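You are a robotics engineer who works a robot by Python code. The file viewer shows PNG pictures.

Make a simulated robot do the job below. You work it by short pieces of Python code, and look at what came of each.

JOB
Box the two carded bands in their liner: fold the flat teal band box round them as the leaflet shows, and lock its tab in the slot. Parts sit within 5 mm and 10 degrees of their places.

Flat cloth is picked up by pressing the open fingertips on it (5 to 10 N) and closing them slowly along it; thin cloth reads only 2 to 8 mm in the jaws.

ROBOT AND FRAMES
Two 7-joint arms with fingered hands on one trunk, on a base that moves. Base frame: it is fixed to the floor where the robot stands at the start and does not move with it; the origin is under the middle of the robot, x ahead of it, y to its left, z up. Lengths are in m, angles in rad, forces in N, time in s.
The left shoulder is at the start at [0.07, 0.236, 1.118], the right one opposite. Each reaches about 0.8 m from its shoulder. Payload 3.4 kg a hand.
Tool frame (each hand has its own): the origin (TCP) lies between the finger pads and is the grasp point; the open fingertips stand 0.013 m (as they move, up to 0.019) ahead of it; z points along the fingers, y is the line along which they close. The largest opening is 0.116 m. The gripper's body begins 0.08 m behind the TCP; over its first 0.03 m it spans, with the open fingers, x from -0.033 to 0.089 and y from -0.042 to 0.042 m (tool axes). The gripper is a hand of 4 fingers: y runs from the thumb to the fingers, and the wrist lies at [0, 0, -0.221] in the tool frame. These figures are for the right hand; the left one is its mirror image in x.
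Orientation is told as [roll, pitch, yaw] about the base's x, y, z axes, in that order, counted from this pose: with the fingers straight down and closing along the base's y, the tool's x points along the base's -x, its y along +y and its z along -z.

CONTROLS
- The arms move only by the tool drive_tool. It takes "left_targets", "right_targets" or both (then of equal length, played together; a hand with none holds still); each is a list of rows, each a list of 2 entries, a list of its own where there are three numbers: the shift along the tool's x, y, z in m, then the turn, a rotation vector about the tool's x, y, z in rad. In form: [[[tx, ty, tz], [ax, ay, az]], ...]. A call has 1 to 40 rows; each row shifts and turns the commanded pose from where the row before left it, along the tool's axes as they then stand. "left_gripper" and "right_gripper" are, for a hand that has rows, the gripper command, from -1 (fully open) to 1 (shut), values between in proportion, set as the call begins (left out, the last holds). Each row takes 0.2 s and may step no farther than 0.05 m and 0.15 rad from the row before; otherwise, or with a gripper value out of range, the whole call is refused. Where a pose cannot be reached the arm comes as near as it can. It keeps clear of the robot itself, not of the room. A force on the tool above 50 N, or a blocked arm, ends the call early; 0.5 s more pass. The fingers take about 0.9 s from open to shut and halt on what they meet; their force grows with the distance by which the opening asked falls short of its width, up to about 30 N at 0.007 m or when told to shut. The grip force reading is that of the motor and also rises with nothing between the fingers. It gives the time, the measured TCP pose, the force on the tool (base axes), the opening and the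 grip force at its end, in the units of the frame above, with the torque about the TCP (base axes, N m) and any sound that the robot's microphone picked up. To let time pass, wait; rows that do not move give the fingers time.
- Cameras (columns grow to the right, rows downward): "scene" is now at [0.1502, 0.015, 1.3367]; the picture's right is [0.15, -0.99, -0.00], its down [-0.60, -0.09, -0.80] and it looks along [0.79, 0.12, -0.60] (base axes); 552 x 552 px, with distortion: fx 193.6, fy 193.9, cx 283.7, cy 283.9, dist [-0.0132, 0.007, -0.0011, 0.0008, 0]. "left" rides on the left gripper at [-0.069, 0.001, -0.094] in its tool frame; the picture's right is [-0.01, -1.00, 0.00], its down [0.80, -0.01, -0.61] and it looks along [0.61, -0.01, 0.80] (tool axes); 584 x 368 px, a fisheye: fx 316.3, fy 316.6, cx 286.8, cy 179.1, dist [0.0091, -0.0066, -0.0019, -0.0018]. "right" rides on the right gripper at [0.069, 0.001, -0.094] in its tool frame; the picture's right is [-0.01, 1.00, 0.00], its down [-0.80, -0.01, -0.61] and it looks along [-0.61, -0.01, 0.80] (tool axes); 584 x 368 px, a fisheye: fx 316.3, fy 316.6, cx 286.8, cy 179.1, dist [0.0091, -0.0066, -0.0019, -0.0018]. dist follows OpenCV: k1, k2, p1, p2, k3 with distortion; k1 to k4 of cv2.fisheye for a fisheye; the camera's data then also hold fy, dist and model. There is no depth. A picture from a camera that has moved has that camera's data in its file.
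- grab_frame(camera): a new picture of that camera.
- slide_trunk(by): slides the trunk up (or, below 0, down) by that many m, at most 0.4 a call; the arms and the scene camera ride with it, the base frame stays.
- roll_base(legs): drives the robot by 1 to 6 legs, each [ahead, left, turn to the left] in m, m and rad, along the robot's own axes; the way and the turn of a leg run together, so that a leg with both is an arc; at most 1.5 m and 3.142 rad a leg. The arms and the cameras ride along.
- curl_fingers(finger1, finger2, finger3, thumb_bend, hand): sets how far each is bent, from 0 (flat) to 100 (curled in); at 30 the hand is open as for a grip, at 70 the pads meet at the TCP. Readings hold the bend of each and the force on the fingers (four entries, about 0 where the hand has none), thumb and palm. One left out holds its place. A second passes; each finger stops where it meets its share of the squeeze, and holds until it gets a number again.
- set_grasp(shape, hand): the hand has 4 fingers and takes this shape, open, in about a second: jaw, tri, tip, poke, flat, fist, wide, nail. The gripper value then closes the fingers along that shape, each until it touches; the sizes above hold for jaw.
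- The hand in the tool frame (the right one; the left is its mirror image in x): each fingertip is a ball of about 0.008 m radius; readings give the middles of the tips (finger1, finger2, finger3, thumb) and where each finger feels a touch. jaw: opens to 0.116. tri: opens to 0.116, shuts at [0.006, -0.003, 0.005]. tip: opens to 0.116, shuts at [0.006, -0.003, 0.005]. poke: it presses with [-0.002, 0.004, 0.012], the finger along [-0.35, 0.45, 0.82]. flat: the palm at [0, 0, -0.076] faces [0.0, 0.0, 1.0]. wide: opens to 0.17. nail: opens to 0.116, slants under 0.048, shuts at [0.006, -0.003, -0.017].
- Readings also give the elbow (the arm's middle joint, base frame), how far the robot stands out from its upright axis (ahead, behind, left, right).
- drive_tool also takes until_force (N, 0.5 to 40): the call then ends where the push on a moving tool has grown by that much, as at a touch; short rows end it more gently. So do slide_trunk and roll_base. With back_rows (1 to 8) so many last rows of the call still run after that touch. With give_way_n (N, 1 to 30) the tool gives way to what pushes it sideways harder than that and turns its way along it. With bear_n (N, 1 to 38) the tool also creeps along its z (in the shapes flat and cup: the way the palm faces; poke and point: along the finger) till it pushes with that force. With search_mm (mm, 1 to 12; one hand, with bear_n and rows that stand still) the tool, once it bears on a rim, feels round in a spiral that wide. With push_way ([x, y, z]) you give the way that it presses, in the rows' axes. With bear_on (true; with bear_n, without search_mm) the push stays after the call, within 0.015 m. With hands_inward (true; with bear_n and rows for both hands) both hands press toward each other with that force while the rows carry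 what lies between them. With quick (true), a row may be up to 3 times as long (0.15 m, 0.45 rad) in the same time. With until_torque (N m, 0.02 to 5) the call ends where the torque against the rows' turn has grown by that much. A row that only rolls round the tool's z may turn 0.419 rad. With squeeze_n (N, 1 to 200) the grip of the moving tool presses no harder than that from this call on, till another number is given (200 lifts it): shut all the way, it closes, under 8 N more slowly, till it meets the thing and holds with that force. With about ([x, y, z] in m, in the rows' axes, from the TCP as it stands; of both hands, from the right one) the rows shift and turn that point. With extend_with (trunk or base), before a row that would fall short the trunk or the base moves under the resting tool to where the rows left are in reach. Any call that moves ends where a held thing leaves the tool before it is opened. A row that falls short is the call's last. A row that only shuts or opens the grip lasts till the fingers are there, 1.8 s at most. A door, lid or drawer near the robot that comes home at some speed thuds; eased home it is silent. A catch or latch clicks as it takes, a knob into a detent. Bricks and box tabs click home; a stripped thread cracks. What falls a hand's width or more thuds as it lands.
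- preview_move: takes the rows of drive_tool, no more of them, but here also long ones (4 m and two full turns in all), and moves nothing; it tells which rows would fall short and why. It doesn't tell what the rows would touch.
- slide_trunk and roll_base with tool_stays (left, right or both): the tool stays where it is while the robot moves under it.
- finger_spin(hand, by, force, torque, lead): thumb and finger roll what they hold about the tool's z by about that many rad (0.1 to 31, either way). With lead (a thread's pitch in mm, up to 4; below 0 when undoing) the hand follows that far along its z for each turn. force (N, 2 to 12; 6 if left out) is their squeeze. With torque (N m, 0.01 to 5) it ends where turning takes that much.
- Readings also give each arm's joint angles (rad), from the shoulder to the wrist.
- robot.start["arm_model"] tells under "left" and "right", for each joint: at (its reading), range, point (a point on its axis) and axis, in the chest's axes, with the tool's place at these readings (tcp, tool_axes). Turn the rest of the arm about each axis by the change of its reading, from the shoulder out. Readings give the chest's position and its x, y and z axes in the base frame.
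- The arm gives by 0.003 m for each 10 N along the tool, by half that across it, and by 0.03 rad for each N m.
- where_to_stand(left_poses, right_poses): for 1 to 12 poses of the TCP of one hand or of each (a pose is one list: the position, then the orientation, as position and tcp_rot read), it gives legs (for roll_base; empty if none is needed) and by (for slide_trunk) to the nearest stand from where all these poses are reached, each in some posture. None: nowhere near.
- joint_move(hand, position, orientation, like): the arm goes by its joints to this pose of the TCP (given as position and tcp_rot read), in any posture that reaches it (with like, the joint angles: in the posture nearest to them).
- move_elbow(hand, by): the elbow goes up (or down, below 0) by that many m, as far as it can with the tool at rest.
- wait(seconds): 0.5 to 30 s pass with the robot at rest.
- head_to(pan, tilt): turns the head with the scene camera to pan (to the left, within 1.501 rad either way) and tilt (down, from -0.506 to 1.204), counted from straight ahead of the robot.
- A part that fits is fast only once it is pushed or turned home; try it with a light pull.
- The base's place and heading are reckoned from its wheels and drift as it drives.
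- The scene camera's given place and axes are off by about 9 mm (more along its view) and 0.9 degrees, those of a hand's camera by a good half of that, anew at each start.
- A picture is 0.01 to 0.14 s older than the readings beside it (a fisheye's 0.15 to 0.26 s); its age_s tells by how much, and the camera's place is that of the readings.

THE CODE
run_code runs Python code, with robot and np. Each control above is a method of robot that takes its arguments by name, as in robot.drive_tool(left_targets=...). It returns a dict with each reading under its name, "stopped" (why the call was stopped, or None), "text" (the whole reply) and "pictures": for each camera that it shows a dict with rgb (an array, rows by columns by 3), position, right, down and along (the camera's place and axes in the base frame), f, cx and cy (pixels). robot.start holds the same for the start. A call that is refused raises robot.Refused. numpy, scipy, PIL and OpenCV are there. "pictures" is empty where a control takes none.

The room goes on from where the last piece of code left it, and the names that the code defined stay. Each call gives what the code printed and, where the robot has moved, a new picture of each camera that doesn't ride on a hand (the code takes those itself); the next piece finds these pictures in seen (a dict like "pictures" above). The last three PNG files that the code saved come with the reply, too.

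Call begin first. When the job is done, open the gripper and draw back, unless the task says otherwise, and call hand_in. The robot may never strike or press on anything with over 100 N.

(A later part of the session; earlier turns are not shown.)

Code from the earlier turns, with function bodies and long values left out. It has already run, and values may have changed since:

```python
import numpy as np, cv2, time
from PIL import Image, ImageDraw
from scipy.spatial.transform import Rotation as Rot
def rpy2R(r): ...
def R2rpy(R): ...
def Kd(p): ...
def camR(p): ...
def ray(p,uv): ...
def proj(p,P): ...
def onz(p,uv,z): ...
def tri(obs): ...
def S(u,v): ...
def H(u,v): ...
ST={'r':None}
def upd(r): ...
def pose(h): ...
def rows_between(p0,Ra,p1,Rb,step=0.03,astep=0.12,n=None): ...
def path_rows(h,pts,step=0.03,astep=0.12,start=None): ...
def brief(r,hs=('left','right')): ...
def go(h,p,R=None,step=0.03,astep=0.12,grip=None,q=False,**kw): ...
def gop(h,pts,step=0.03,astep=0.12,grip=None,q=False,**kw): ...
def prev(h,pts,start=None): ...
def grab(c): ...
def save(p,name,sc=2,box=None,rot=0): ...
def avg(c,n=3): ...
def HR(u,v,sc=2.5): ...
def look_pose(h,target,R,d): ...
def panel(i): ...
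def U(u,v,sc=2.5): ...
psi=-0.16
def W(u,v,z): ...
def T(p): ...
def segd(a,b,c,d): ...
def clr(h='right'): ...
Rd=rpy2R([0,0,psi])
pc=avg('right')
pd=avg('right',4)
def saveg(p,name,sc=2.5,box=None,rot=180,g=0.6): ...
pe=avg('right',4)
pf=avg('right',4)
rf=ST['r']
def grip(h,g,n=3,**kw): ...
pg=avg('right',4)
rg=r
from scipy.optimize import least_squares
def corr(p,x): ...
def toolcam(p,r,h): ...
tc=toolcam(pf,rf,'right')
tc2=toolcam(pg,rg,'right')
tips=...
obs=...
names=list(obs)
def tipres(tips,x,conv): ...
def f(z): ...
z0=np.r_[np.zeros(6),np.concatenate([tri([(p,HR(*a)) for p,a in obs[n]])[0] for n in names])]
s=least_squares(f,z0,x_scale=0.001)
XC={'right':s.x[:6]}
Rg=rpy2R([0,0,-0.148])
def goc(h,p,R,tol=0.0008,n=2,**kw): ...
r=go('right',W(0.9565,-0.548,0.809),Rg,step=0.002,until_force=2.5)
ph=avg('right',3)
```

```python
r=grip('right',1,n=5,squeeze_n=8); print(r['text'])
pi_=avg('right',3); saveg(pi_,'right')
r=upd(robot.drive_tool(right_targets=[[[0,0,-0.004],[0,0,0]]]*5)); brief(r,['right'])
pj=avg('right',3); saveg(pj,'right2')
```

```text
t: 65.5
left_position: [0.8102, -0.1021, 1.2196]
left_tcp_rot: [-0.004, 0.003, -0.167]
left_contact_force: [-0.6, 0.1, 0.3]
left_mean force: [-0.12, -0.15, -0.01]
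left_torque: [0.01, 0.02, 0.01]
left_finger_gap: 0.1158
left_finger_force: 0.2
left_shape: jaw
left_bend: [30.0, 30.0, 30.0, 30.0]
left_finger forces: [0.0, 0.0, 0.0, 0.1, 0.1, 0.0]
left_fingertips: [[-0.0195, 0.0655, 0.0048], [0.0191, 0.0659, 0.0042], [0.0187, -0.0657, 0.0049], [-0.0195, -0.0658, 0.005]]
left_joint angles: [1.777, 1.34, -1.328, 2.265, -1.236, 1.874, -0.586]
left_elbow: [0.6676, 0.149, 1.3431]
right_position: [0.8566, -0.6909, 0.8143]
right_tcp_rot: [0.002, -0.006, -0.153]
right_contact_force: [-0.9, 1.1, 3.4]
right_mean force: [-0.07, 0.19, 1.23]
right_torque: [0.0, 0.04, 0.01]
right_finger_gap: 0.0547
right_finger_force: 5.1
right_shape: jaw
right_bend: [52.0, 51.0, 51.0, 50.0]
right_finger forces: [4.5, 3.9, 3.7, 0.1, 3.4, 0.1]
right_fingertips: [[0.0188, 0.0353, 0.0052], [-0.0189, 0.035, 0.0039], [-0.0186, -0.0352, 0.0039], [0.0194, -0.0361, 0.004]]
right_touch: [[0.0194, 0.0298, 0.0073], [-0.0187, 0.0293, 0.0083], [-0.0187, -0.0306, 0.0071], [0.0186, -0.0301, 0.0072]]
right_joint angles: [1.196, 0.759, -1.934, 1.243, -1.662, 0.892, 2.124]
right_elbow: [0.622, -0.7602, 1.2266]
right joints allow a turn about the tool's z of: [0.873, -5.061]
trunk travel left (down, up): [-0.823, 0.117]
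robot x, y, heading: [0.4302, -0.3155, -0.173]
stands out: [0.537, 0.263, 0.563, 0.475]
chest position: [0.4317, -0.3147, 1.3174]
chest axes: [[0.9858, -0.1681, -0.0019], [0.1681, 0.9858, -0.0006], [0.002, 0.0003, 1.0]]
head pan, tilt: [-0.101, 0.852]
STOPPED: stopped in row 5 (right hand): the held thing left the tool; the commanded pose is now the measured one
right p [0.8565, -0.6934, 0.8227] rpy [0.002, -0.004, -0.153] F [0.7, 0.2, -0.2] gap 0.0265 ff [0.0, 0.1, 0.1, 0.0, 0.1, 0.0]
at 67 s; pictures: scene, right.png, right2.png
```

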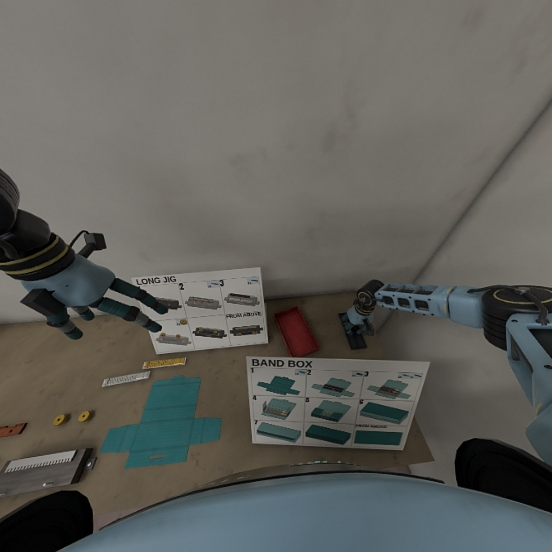

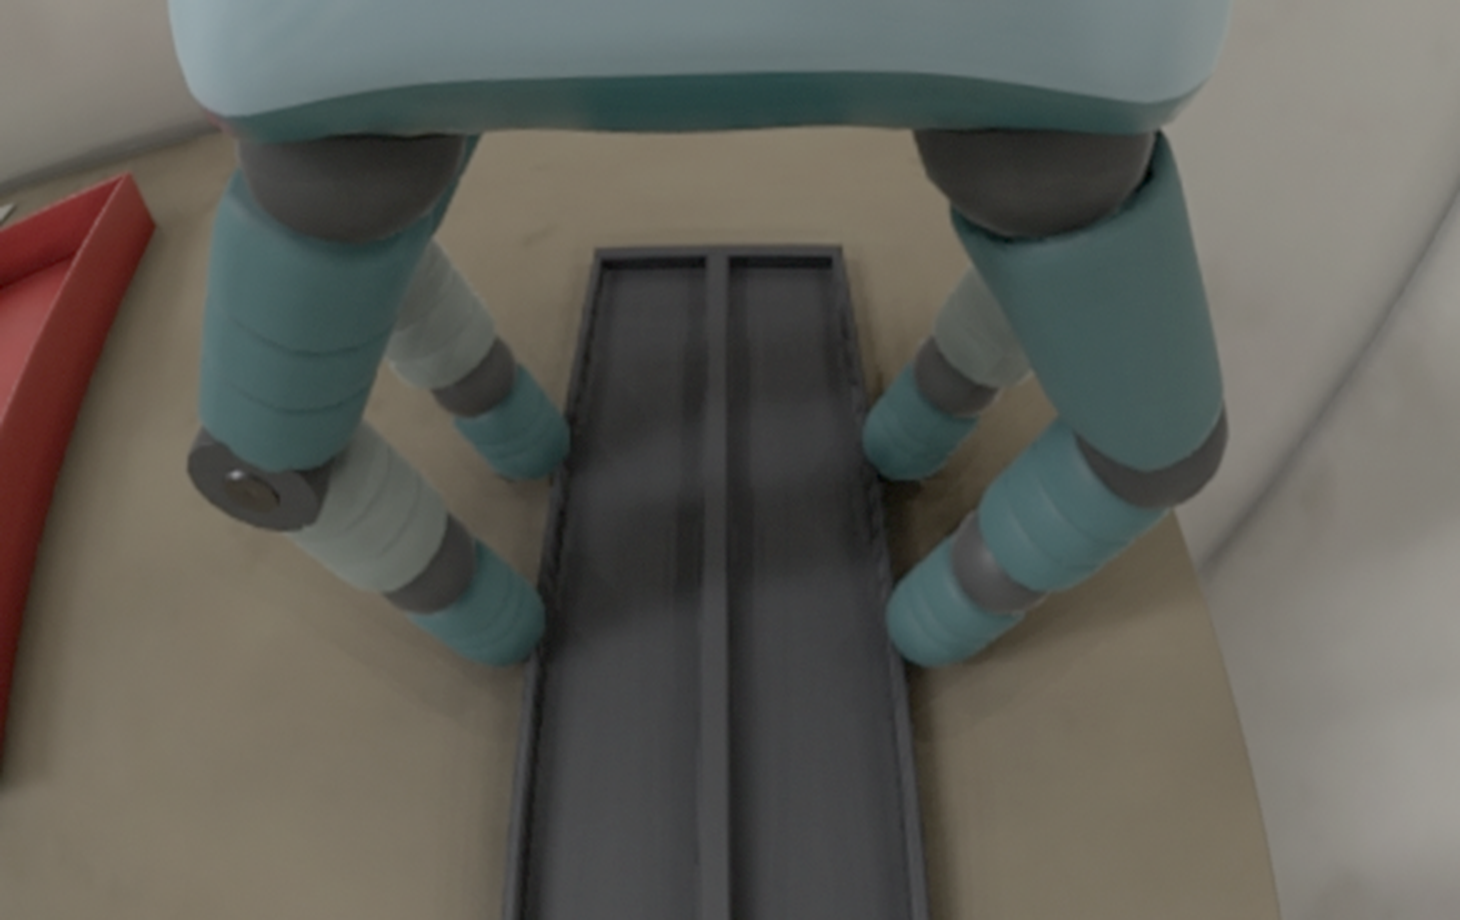

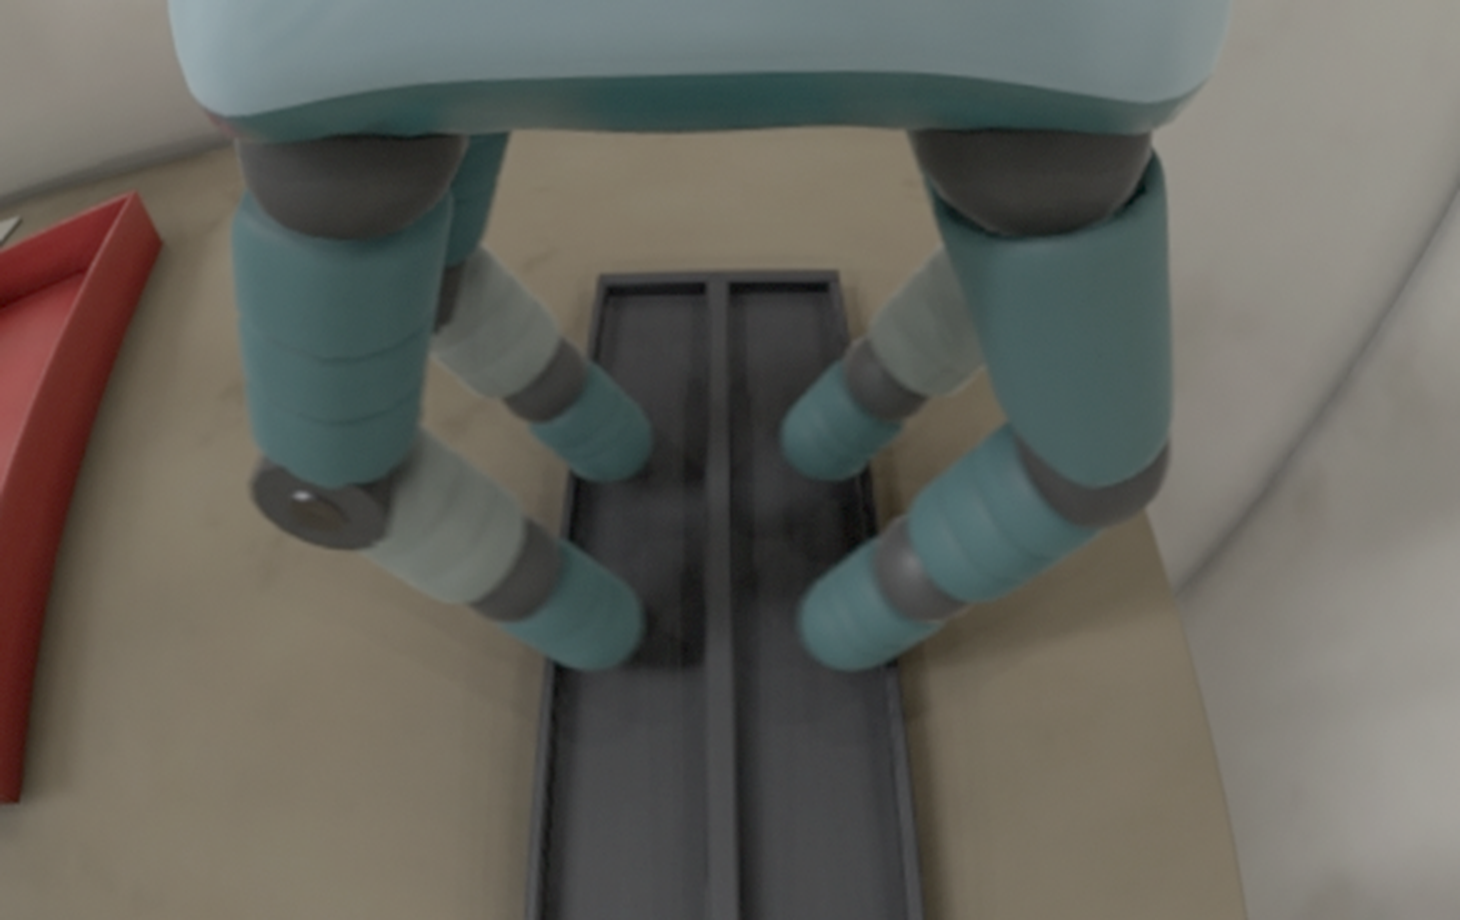

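```python
r=go('right',W(0.9565,-0.548,0.87),Rg,step=0.02)
r=upd(robot.set_grasp(shape='nail',hand='right')); print(r['right_finger_gap'],r['right_fingertips'],r['right_bend'])
ims=[]
for g in [-0.2,0.05,0.3,0.6]:
    r=grip('right',g,n=4,squeeze_n=5); print(g,r['right_finger_gap'],r['right_fingertips'],r['right_bend'])
    p=avg('right',2); ims.append((255*(p['rgb']/255.)**0.6).astype(np.uint8)[::-1,::-1][60:310,90:490])
Image.fromarray(np.vstack([np.hstack(ims[:2]),np.hstack(ims[2:])])).resize((1600,1000),Image.LANCZOS).save('m.png')
```

```text
right p [0.8568, -0.694, 0.8701] rpy [0.002, -0.006, -0.153] F [-0.4, -0.1, 0.5] gap 0.0 ff [0.2, 0.1, 0.0, 0.0, 0.1, 0.1]
0.1159 [[0.0189, 0.0582, 0.0084], [-0.0188, 0.0585, 0.0066], [-0.0183, -0.0619, 0.0059], [0.019, -0.0619, 0.006]] [35.0, 34.0, 32.0, 30.0]
-0.2 0.0696 [[0.0187, 0.043, 0.0027], [-0.0191, 0.043, 0.0035], [-0.0189, -0.043, 0.0033], [0.0195, -0.0426, 0.0022]] [46.0, 46.0, 46.0, 48.0]
0.05 0.0547 [[0.0188, 0.034, -0.0094], [-0.019, 0.0337, -0.0095], [-0.0187, -0.0344, -0.009], [0.0186, -0.0348, -0.0082]] [53.0, 53.0, 53.0, 48.0]
0.3 0.0411 [[0.0195, 0.0258, -0.0158], [-0.0195, 0.0261, -0.015], [-0.0188, -0.0261, -0.0163], [0.0189, -0.0265, -0.0161]] [60.0, 60.0, 60.0, 48.0]
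0.6 0.0244 [[0.0193, 0.02, -0.018], [-0.0184, 0.02, -0.0182], [-0.0188, -0.0192, -0.0178], [0.0193, -0.0192, -0.0178]] [66.0, 66.0, 67.0, 48.0]
at 77 s; pictures: scene, m.png
```

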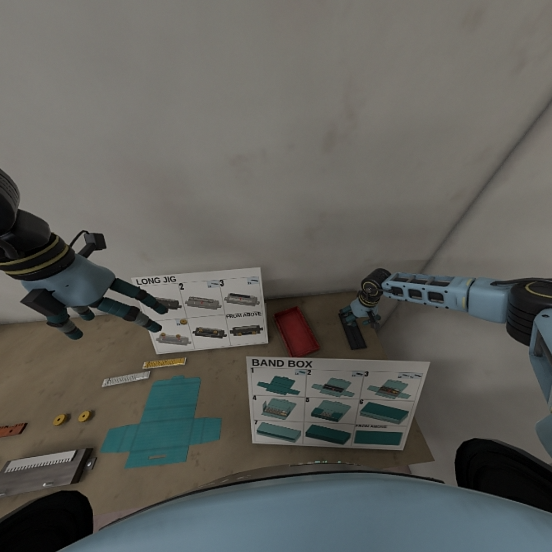

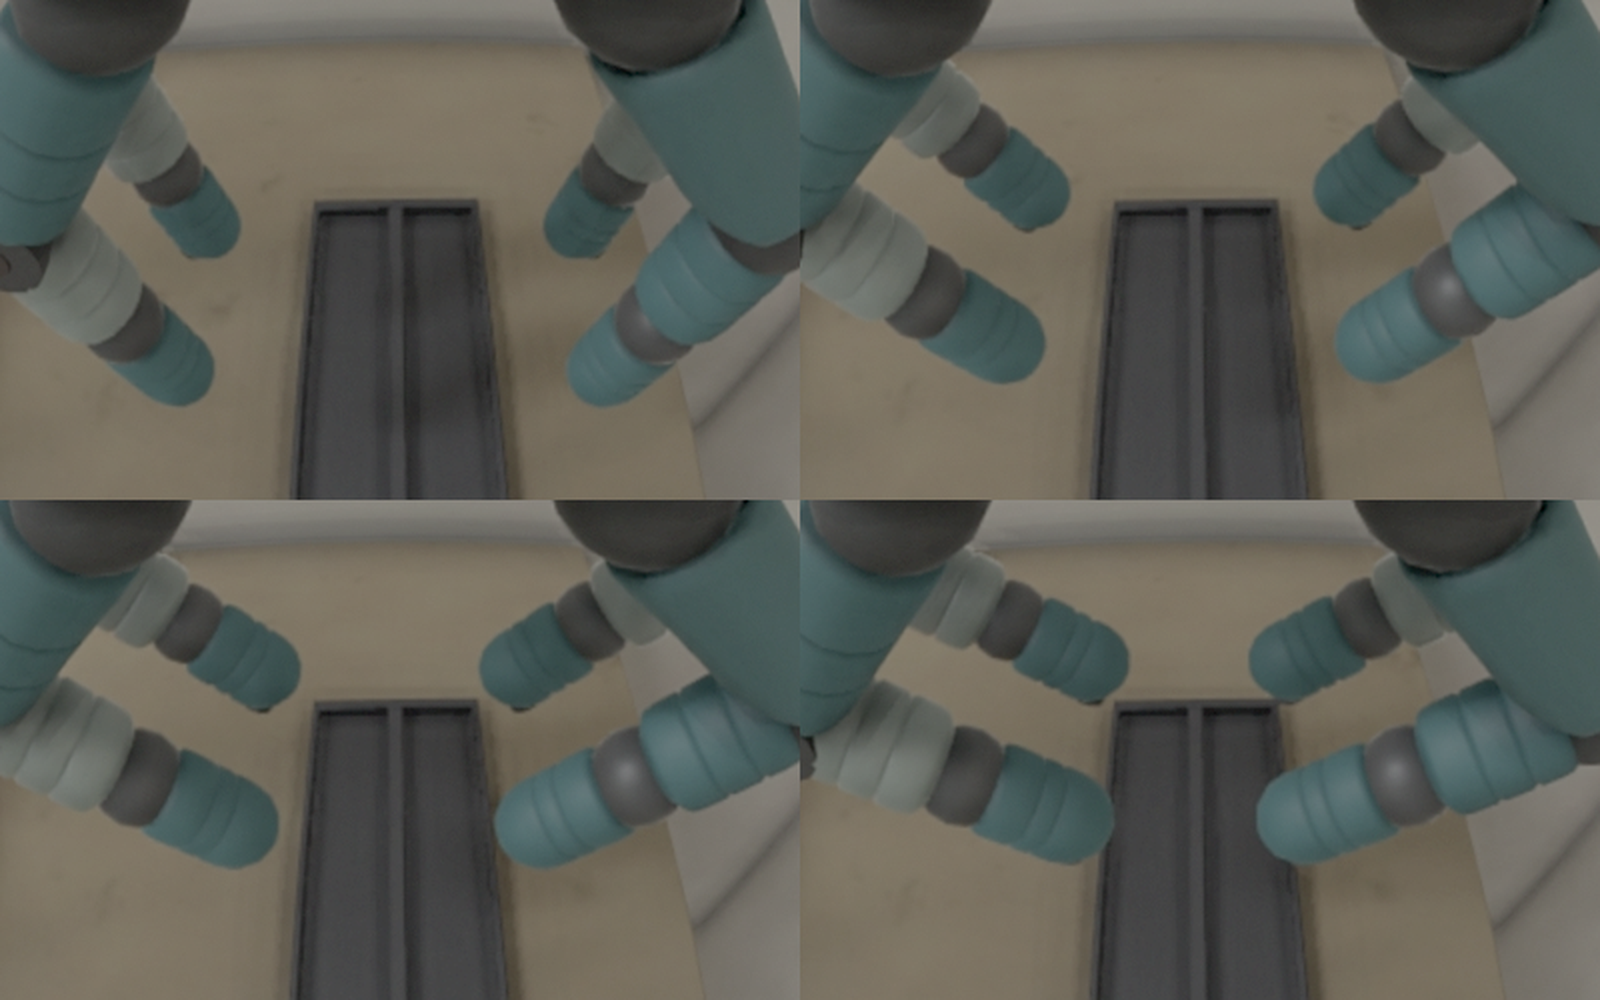

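```python
r=upd(robot.set_grasp(shape='jaw',hand='right'))
r=grip('right',-0.25,n=3); print(r['right_finger_gap'])
r=go('right',W(0.9565,-0.548,0.825),Rg,step=0.015)
r=go('right',W(0.9565,-0.548,0.809),Rg,step=0.002,until_force=2.5)
r=grip('right',-0.25,n=6,bear_n=5); brief(r,['right']); print(r['right_fingertips'],r.get('right_touch'))
r=grip('right',1,n=8,squeeze_n=4,bear_n=5); brief(r,['right']); print(r['right_fingertips'],r.get('right_touch'))
pi_=avg('right',3); saveg(pi_,'right')
```

```text
0.0741
right p [0.856, -0.6924, 0.8242] rpy [-0.004, 0.003, -0.144] F [-0.3, -0.3, 0.0] gap 0.0742 ff [0.0, 0.0, 0.0, 0.1, 0.0, 0.0]
STOPPED: stopped in row 8 (right hand): the force on the tool changed by as much as was asked; the commanded pose now lies on the row's line, as far along as the tool got
right p [0.8581, -0.6935, 0.8118] rpy [-0.003, 0.003, -0.144] F [0.5, 0.4, 0.8] gap 0.0726 ff [0.0, 0.0, 0.1, 0.1, 0.0, 0.1]
right p [0.8582, -0.6931, 0.8116] rpy [0.0, 0.002, -0.144] F [-0.1, 0.7, 5.6] gap 0.0732 ff [1.4, 2.1, 0.0, 0.0, 1.8, 0.0]
[[0.0185, 0.044, 0.0046], [-0.0187, 0.0438, 0.0052], [-0.0189, -0.0448, 0.0037], [0.0189, -0.0444, 0.006]] [[0.0181, 0.0497, 0.0125], [-0.0188, 0.0492, 0.0139], None, [0.0179, -0.0489, 0.0126]]
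right p [0.8584, -0.6933, 0.8116] rpy [-0.002, 0.0, -0.144] F [-0.1, 0.1, 4.0] gap 0.0551 ff [3.7, 4.7, 3.3, 0.0, 3.0, 0.0]
[[0.0186, 0.0369, 0.0037], [-0.0193, 0.0381, 0.0043], [-0.0191, -0.0334, 0.0039], [0.0195, -0.0347, 0.0033]] [[0.0177, 0.0327, 0.0077], [-0.0187, 0.035, 0.0091], [-0.0191, -0.0285, 0.0068], [0.019, -0.0292, 0.0068]]
at 86 s; pictures: scene, right.png
```

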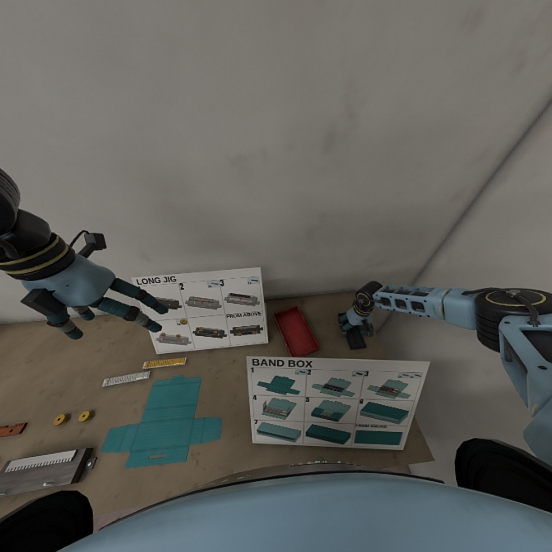

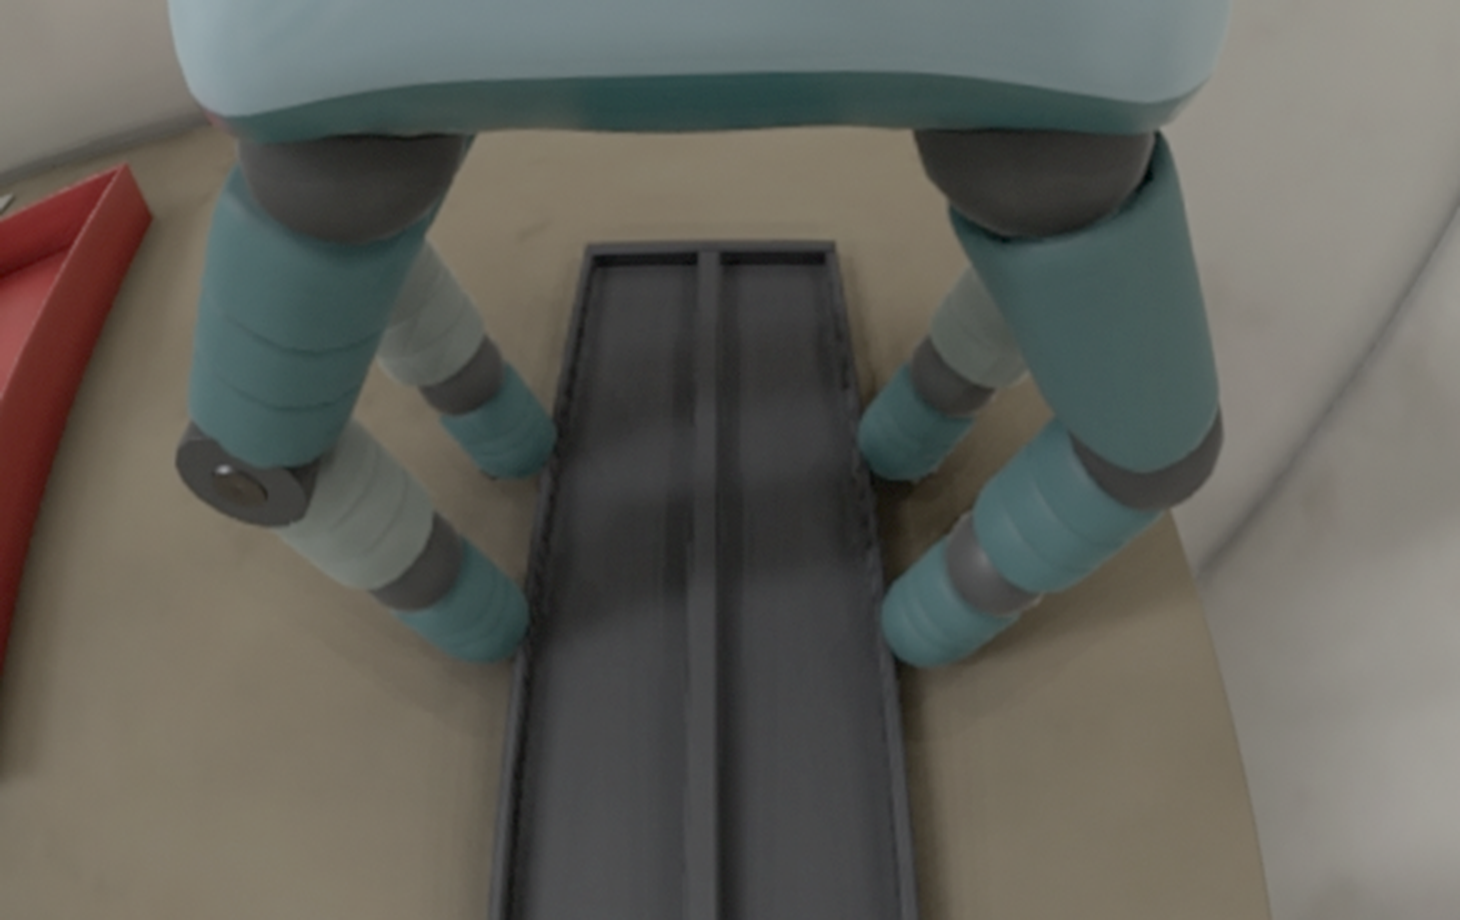

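```python
r=upd(robot.drive_tool(right_targets=[[[0,0,-0.002],[0,0,0]]]*6)); brief(r,['right']); print(r['right_fingertips'],r.get('right_touch'))
r=upd(robot.wait(seconds=2)); brief(r,['right']); print(r['right_fingertips'],r.get('right_touch'))
pj=avg('right',3); saveg(pj,'right2')
```

```text
right p [0.8594, -0.6937, 0.8235] rpy [-0.002, 0.003, -0.145] F [-0.1, -0.1, -0.8] gap 0.0549 ff [2.7, 2.9, 2.8, 0.0, 2.6, 0.1]
[[0.0186, 0.0369, 0.0037], [-0.0185, 0.0367, 0.0048], [-0.0191, -0.0334, 0.0039], [0.0195, -0.0347, 0.0033]] [[0.0201, 0.0305, 0.0075], [-0.0198, 0.0322, 0.0067], [-0.0172, -0.0285, 0.0064], [0.0187, -0.0294, 0.0069]]
right p [0.8594, -0.6935, 0.8236] rpy [-0.002, 0.003, -0.145] F [0.3, 0.2, 0.8] gap 0.0549 ff [2.7, 2.9, 2.7, 0.0, 2.6, 0.1]
[[0.0186, 0.0369, 0.0037], [-0.0185, 0.0367, 0.0048], [-0.0191, -0.0334, 0.0039], [0.0195, -0.0347, 0.0033]] [[0.019, 0.031, 0.0073], [-0.0186, 0.0318, 0.0076], [-0.0185, -0.0284, 0.0066], [0.0187, -0.0291, 0.0071]]
at 90 s; pictures: scene, right2.png
```

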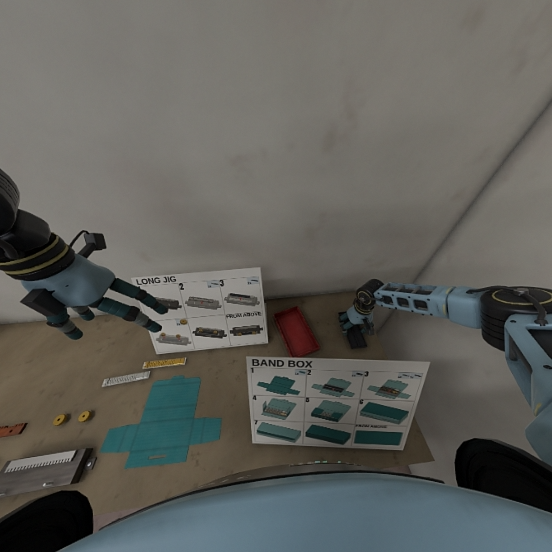

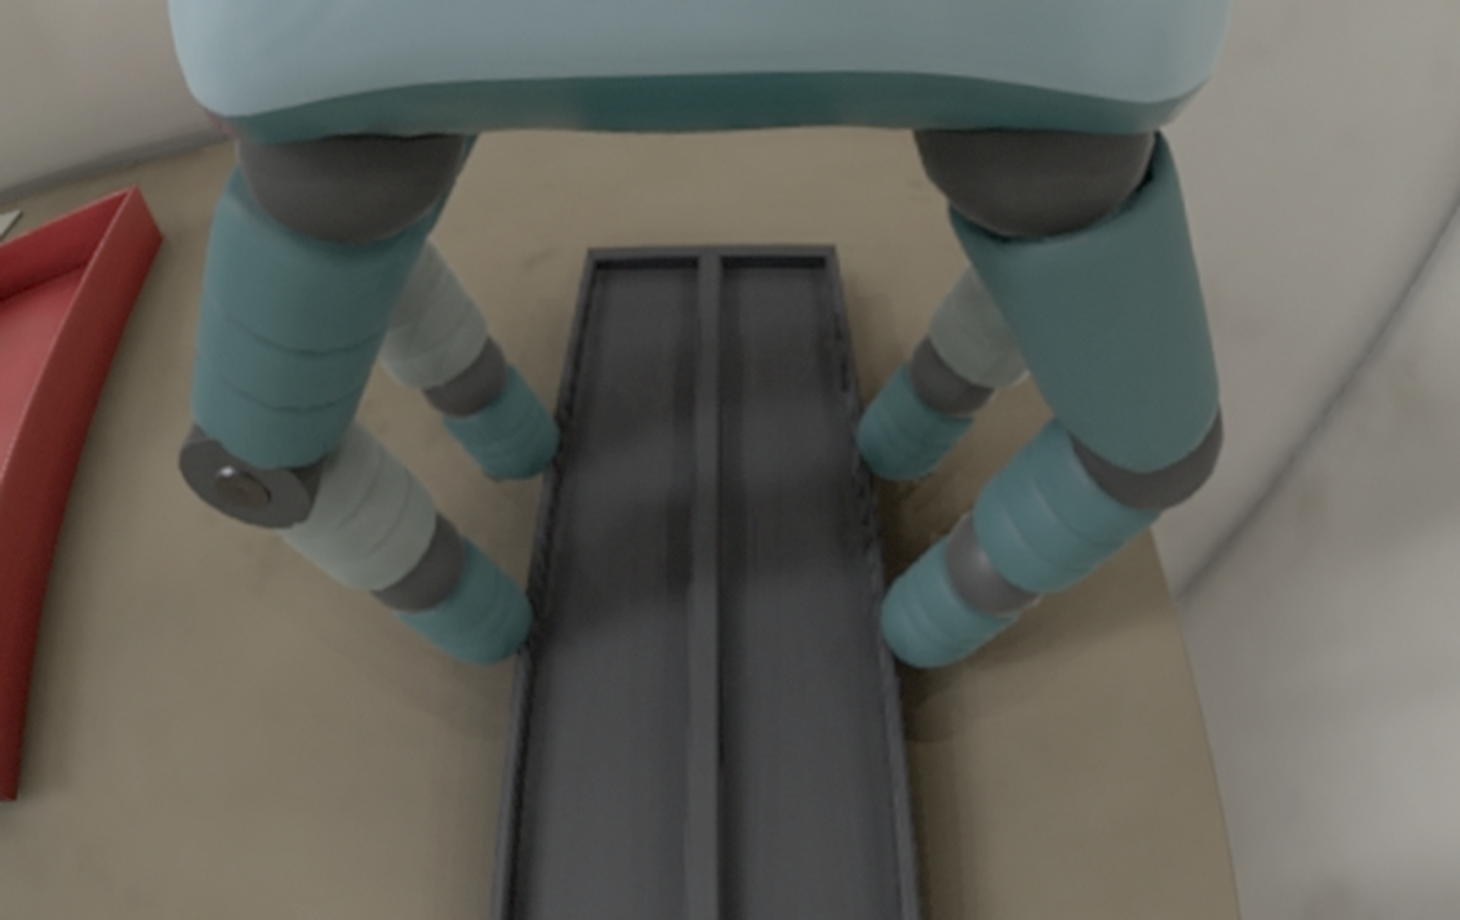

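```python
def edge_row(p):
    g=p['rgb'].astype(float)[::-1,::-1]; col=(g[:,:,0]-g[:,:,2])[85:115,250:320].mean(1)
    m=(col[:4].mean()+col[-4:].mean())/2; i=np.where(col<m)[0][0]
    return 85+i-1+(col[i-1]-m)/(col[i-1]-col[i])
print(edge_row(pi_),edge_row(pj))
for i in range(2):
    r=upd(robot.wait(seconds=10)); print(r['right_finger_gap'],r['right_finger forces'],edge_row(avg('right',2)))
rows=[[[0.015,0,0],[0,0,0]],[[-0.015,0,0],[0,0,0]],[[0,0.015,0],[0,0,0]],[[0,-0.015,0],[0,0,0]],[[0,0,-0.015],[0,0,0]],[[0,0,0.015],[0,0,0]]]
r=upd(robot.drive_tool(right_targets=rows)); brief(r,['right']); print(edge_row(avg('right',2)))
```

```text
95.6588266384778 97.47467672413794
0.0549 [2.7, 2.9, 2.8, 0.1, 2.7, 0.1] 97.47173913043478
0.0549 [2.6, 2.8, 2.8, 0.1, 2.7, 0.0] 97.47545090180361
right p [0.8567, -0.6949, 0.8238] rpy [-0.002, 0.003, -0.145] F [-0.1, -0.6, -0.3] gap 0.0549 ff [2.7, 2.7, 2.8, 0.1, 2.5, 0.0]
97.67990890688259
at 112 s; pictures: scene
```

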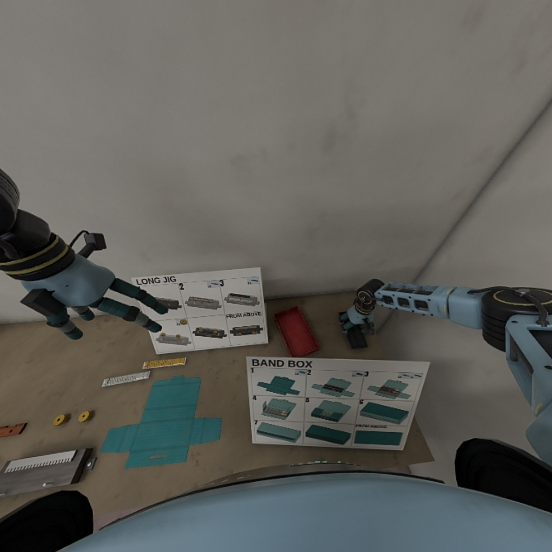

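```python
for i in range(3):
    rows=[[[0,0,-0.004],[0,0,0]]]*5+[[[0,0.004,0],[0,0,0]]]*5+[[[0,-0.004,0],[0,0,0]]]*5+[[[0,0,0.004],[0,0,0]]]*5
    r=upd(robot.drive_tool(right_targets=rows)); print(r['t'],r['right_finger_gap'],r['right_finger forces'],edge_row(avg('right',2)),np.round(r['right_touch'],4)[:,2])
```

```text
Traceback (most recent call last):
  File "code29", line 4, in <module>
    r=upd(robot.drive_tool(right_targets=rows)); print(r['t'],r['right_finger_gap'],r['right_finger forces'],edge_row(avg('right',2)),np.round(r['right_touch'],4)[:,2])
                                                                                                                                               ~^^^^^^^^^^^^^^^
KeyError: 'right_touch'
at 115 s; pictures: scene
```

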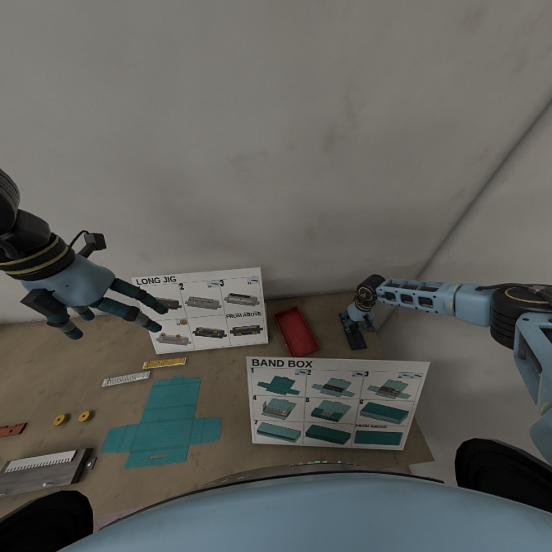

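```python
print(r['stopped']); brief(r,['right'])
pj=avg('right',3); saveg(pj,'right2')
```

```text
stopped in row 16 (right hand): the held thing left the tool; the commanded pose is now the measured one
STOPPED: stopped in row 16 (right hand): the held thing left the tool; the commanded pose is now the measured one
right p [0.8583, -0.6891, 0.8437] rpy [-0.002, 0.004, -0.145] F [0.4, 1.1, -0.7] gap 0.0346 ff [0.0, 0.0, 0.0, 0.0, 0.0, 0.0]
at 117 s; pictures: right2.png
```

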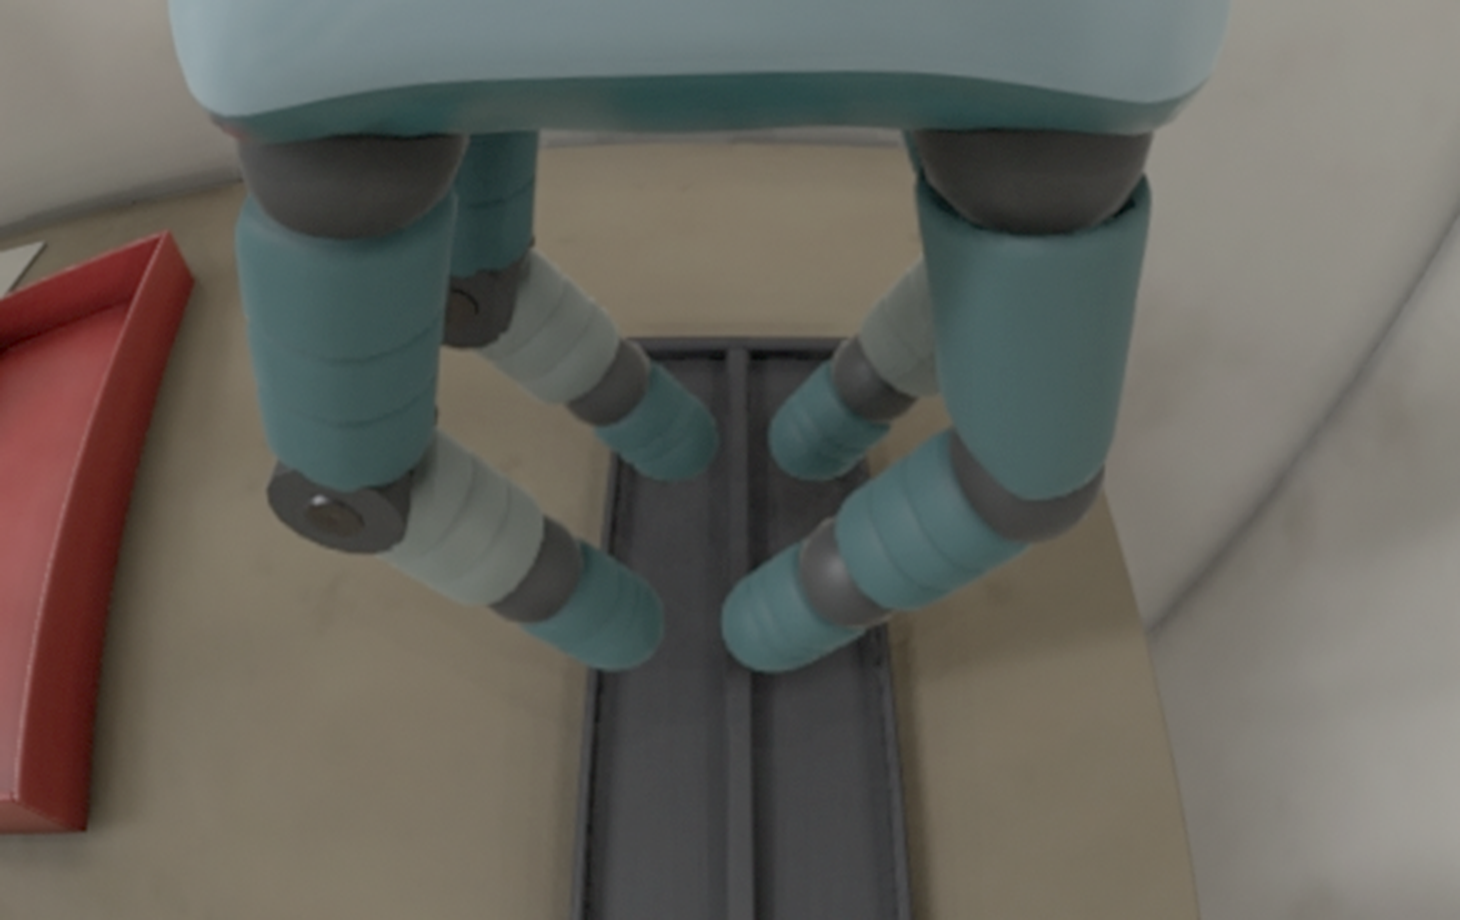

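```python
ZT=0.800
for p,pts in [(pc,[(918,365),(960,590),(1003,880)]),(pd,[(930,208),(1010,500),(1087,915)]),(pj,[(1150,640),(1198,915)]),(pf,[(1240,600),(1310,880)])]:
    print([T(onz(corr(p,XC['right']),HR(*a),ZT)).round(4).tolist() for a in pts])
r=go('right',W(0.93,-0.548,0.885),Rg,step=0.02,grip=-1)
pk=avg('right',3); saveg(pk,'right')
```

```text
[[1.1545, -0.6444, 0.8], [1.0206, -0.6425, 0.8], [0.8978, -0.6426, 0.8]]
[[1.1535, -0.6459, 0.8], [0.9812, -0.6421, 0.8], [0.8465, -0.6407, 0.8]]
[[0.9504, -0.643, 0.8], [0.8868, -0.6413, 0.8]]
[[0.9408, -0.6421, 0.8], [0.8841, -0.6416, 0.8]]
right p [0.8291, -0.6898, 0.8861] rpy [-0.004, 0.003, -0.145] F [-0.7, -0.3, -0.6] gap 0.1149 ff [0.1, 0.0, 0.0, 0.0, 0.0, 0.0]
at 118 s; pictures: scene, right.png
```

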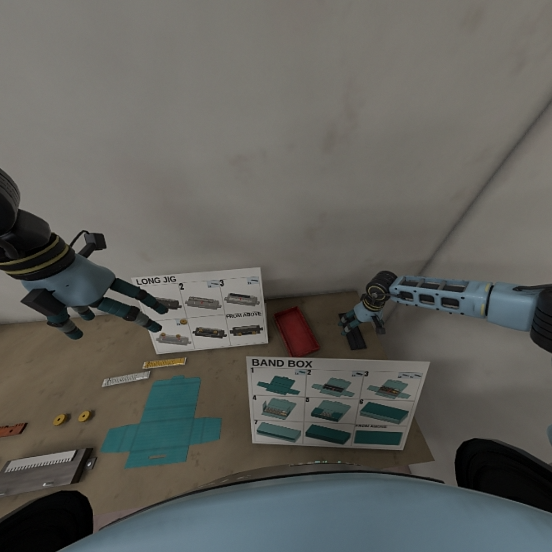

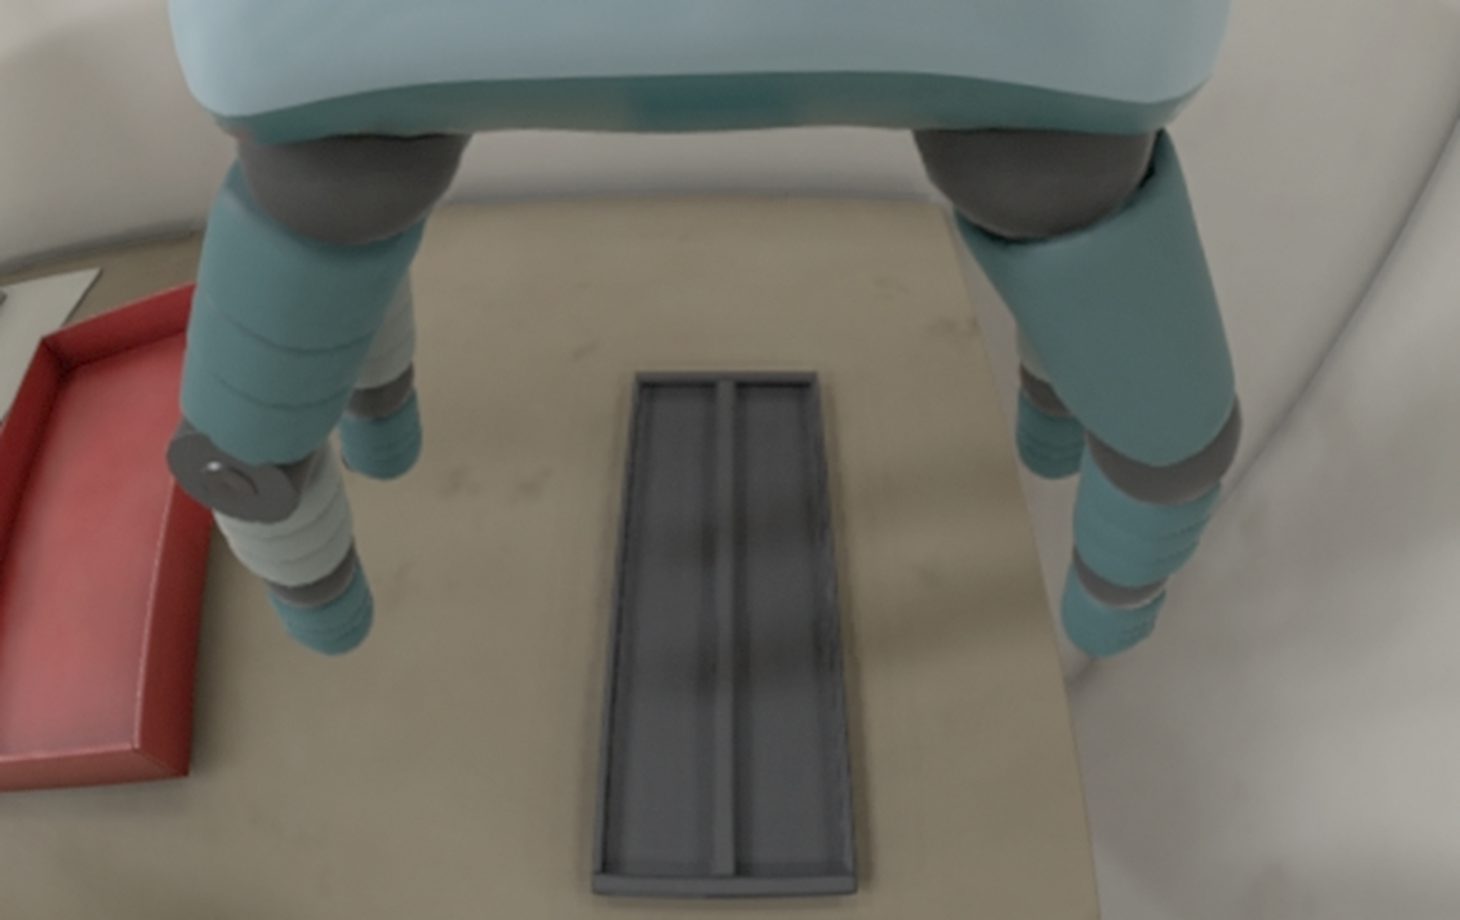

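```python
C=np.array([T(onz(corr(pk,XC['right']),HR(*a),0.806)) for a in [(636,373),(817,372),(857,891),(592,891)]]); print(C.round(4),C.mean(0))
d=(C[0]+C[1]-C[2]-C[3]); ang=np.arctan2(d[1],d[0]); print(ang)
c=C.mean(0); Rg=rpy2R([0,0,psi+ang])
r=go('right',W(c[0],c[1],0.825),Rg,step=0.015,grip=-0.25)
r=go('right',W(c[0],c[1],0.809),Rg,step=0.002,until_force=2.5)
r=grip('right',1,n=6,squeeze_n=3); brief(r,['right']); print(r['right_fingertips'],r.get('right_touch'))
R90=rpy2R([0,0,psi+np.pi/2])
print(prev('right',[(W(0.95,-0.56,0.813),R90),(W(0.95,-0.675,0.808),R90)]))
```

```text
[[ 1.0371 -0.5186  0.806 ]
 [ 1.0385 -0.5787  0.806 ]
 [ 0.8766 -0.5802  0.806 ]
 [ 0.8759 -0.5199  0.806 ]] [ 0.95702209 -0.54934758  0.806     ]
0.008640638400316718
right p [0.8587, -0.6958, 0.8239] rpy [0.005, -0.006, -0.153] F [0.7, -0.3, -0.1] gap 0.0712 ff [0.0, 0.0, 0.0, 0.1, 0.0, 0.0]
STOPPED: stopped in row 8 (right hand): the force on the tool changed by as much as was asked; the commanded pose now lies on the row's line, as far along as the tool got
right p [0.8589, -0.6941, 0.814] rpy [-0.002, -0.001, -0.153] F [-0.3, -0.4, 0.5] gap 0.0724 ff [0.2, 0.0, 0.1, 0.0, 0.1, 0.0]
right p [0.8592, -0.6941, 0.8137] rpy [-0.004, -0.001, -0.153] F [0.4, -0.6, 1.8] gap 0.056 ff [2.2, 2.7, 2.6, 0.0, 2.4, 0.0]
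[[0.0189, 0.0359, 0.0047], [-0.0199, 0.0355, 0.0046], [-0.0192, -0.036, 0.0052], [0.0186, -0.0358, 0.0052]] [[0.019, 0.0304, 0.0073], [-0.0189, 0.0294, 0.0074], [-0.0196, -0.03, 0.0069], [0.0188, -0.0304, 0.0072]]
every row is in reach
right fingertips at the last pose, as now bent (base frame): [[0.791, -0.831, 0.802], [0.797, -0.793, 0.802], [0.868, -0.805, 0.802], [0.862, -0.842, 0.802]]
at 124 s; pictures: scene
```

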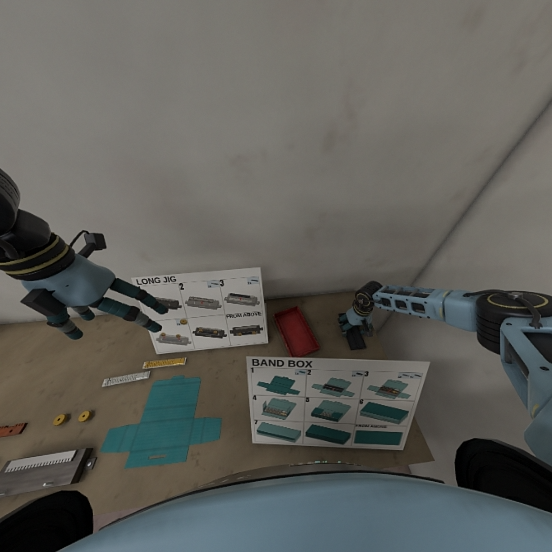

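```python
p,R=pose('right')
r=go('right',W(0.95,-0.575,p[2]+0.0005),R90,astep=0.13); clr(); print(r['right_fingertips'],r.get('right_touch'))
pk=avg('right',3); saveg(pk,'right')
```

```text
right p [0.8461, -0.7185, 0.8136] rpy [0.001, -0.003, 1.413] F [-0.3, 0.3, 2.9] gap 0.0557 ff [2.5, 2.6, 3.1, 0.0, 2.1, 0.1]
elbow [ 0.723 -0.664  1.223] wrist [ 0.95  -0.575  1.035] forearm-leaflet 0.115 hand 0.219
[[0.0189, 0.0359, 0.0047], [-0.0199, 0.0355, 0.0046], [-0.0192, -0.036, 0.0052], [0.0186, -0.0358, 0.0052]] [[0.0186, 0.0292, 0.0079], [-0.0176, 0.0302, 0.0068], [-0.0187, -0.0301, 0.0074], [0.0189, -0.0298, 0.0064]]
at 127 s; pictures: scene, right.png
```

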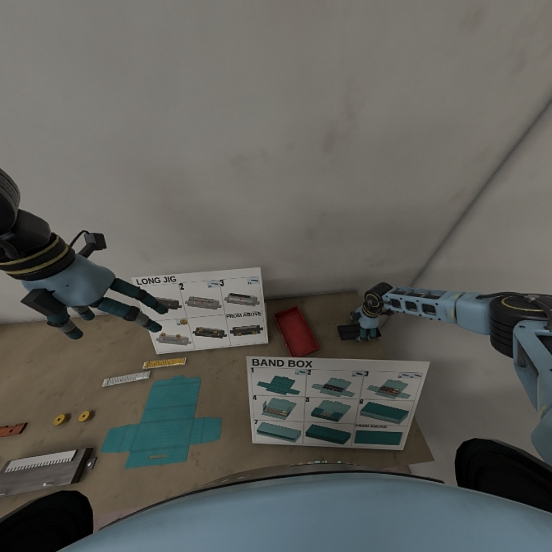

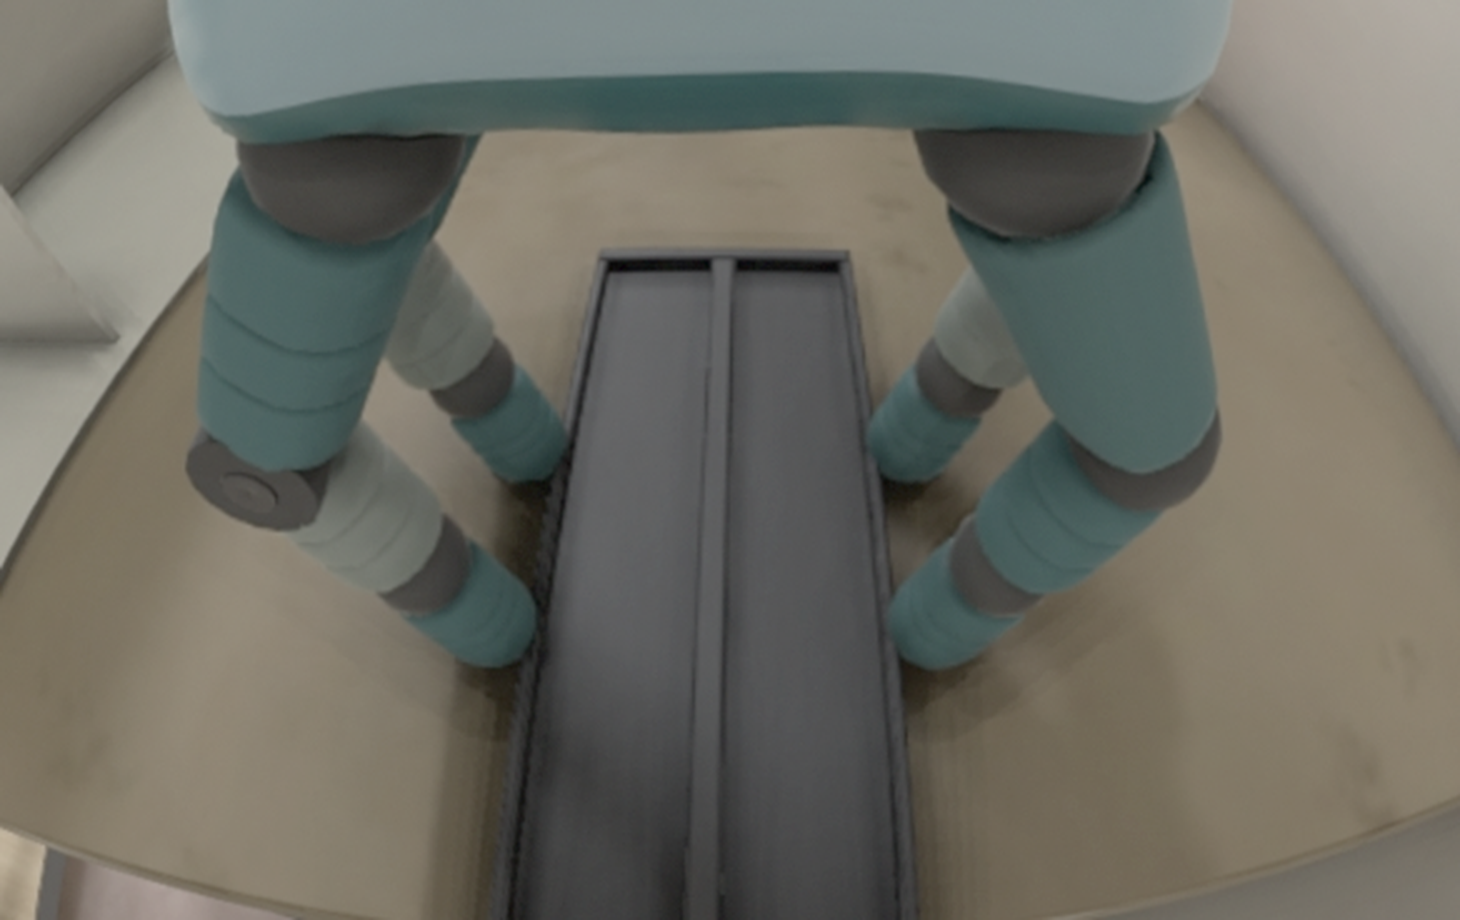

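```python
print([T(onz(corr(pk,XC['right']),HR(*a),ZT)).round(4).tolist() for a in [(0,828),(300,917),(1100,912),(1455,797)]])
print([T(onz(corr(pk,XC['right']),HR(*a),0.806)).round(4).tolist() for a in [(600,251),(849,251)]])
p,R=pose('right')
r=go('right',W(0.95,-0.625,p[2]+0.0003),R90,step=0.008)
r=grip('right',-0.2,n=4); brief(r,['right'])
r=go('right',W(0.95,-0.64,0.85),R90,step=0.01)
r=go('right',W(0.95,-0.673,0.85),R90,step=0.02)
pk=avg('right',3); saveg(pk,'right')
```

```text
[[0.8028, -0.6467, 0.8], [0.8814, -0.6456, 0.8], [1.0063, -0.6436, 0.8], [1.0955, -0.6413, 0.8]]
[[0.9181, -0.4939, 0.806], [0.979, -0.4942, 0.806]]
right p [0.8368, -0.7687, 0.8137] rpy [0.001, -0.003, 1.413] F [0.0, 0.1, 2.4] gap 0.0557 ff [2.2, 2.7, 2.5, 0.0, 2.3, 0.0]
right p [0.8367, -0.7685, 0.8136] rpy [0.002, 0.0, 1.411] F [0.6, -0.1, -0.1] gap 0.0707 ff [0.0, 0.0, 0.0, 0.0, 0.1, 0.0]
right p [0.8365, -0.7819, 0.848] rpy [0.002, 0.0, 1.411] F [0.4, -0.3, 0.4] gap 0.0707 ff [0.0, 0.1, 0.0, 0.0, 0.0, 0.1]
right p [0.8304, -0.8158, 0.8509] rpy [-0.004, -0.002, 1.41] F [-0.2, -0.9, 0.5] gap 0.0707 ff [0.0, 0.0, 0.1, 0.0, 0.1, 0.0]
at 133 s; pictures: scene, right.png
```

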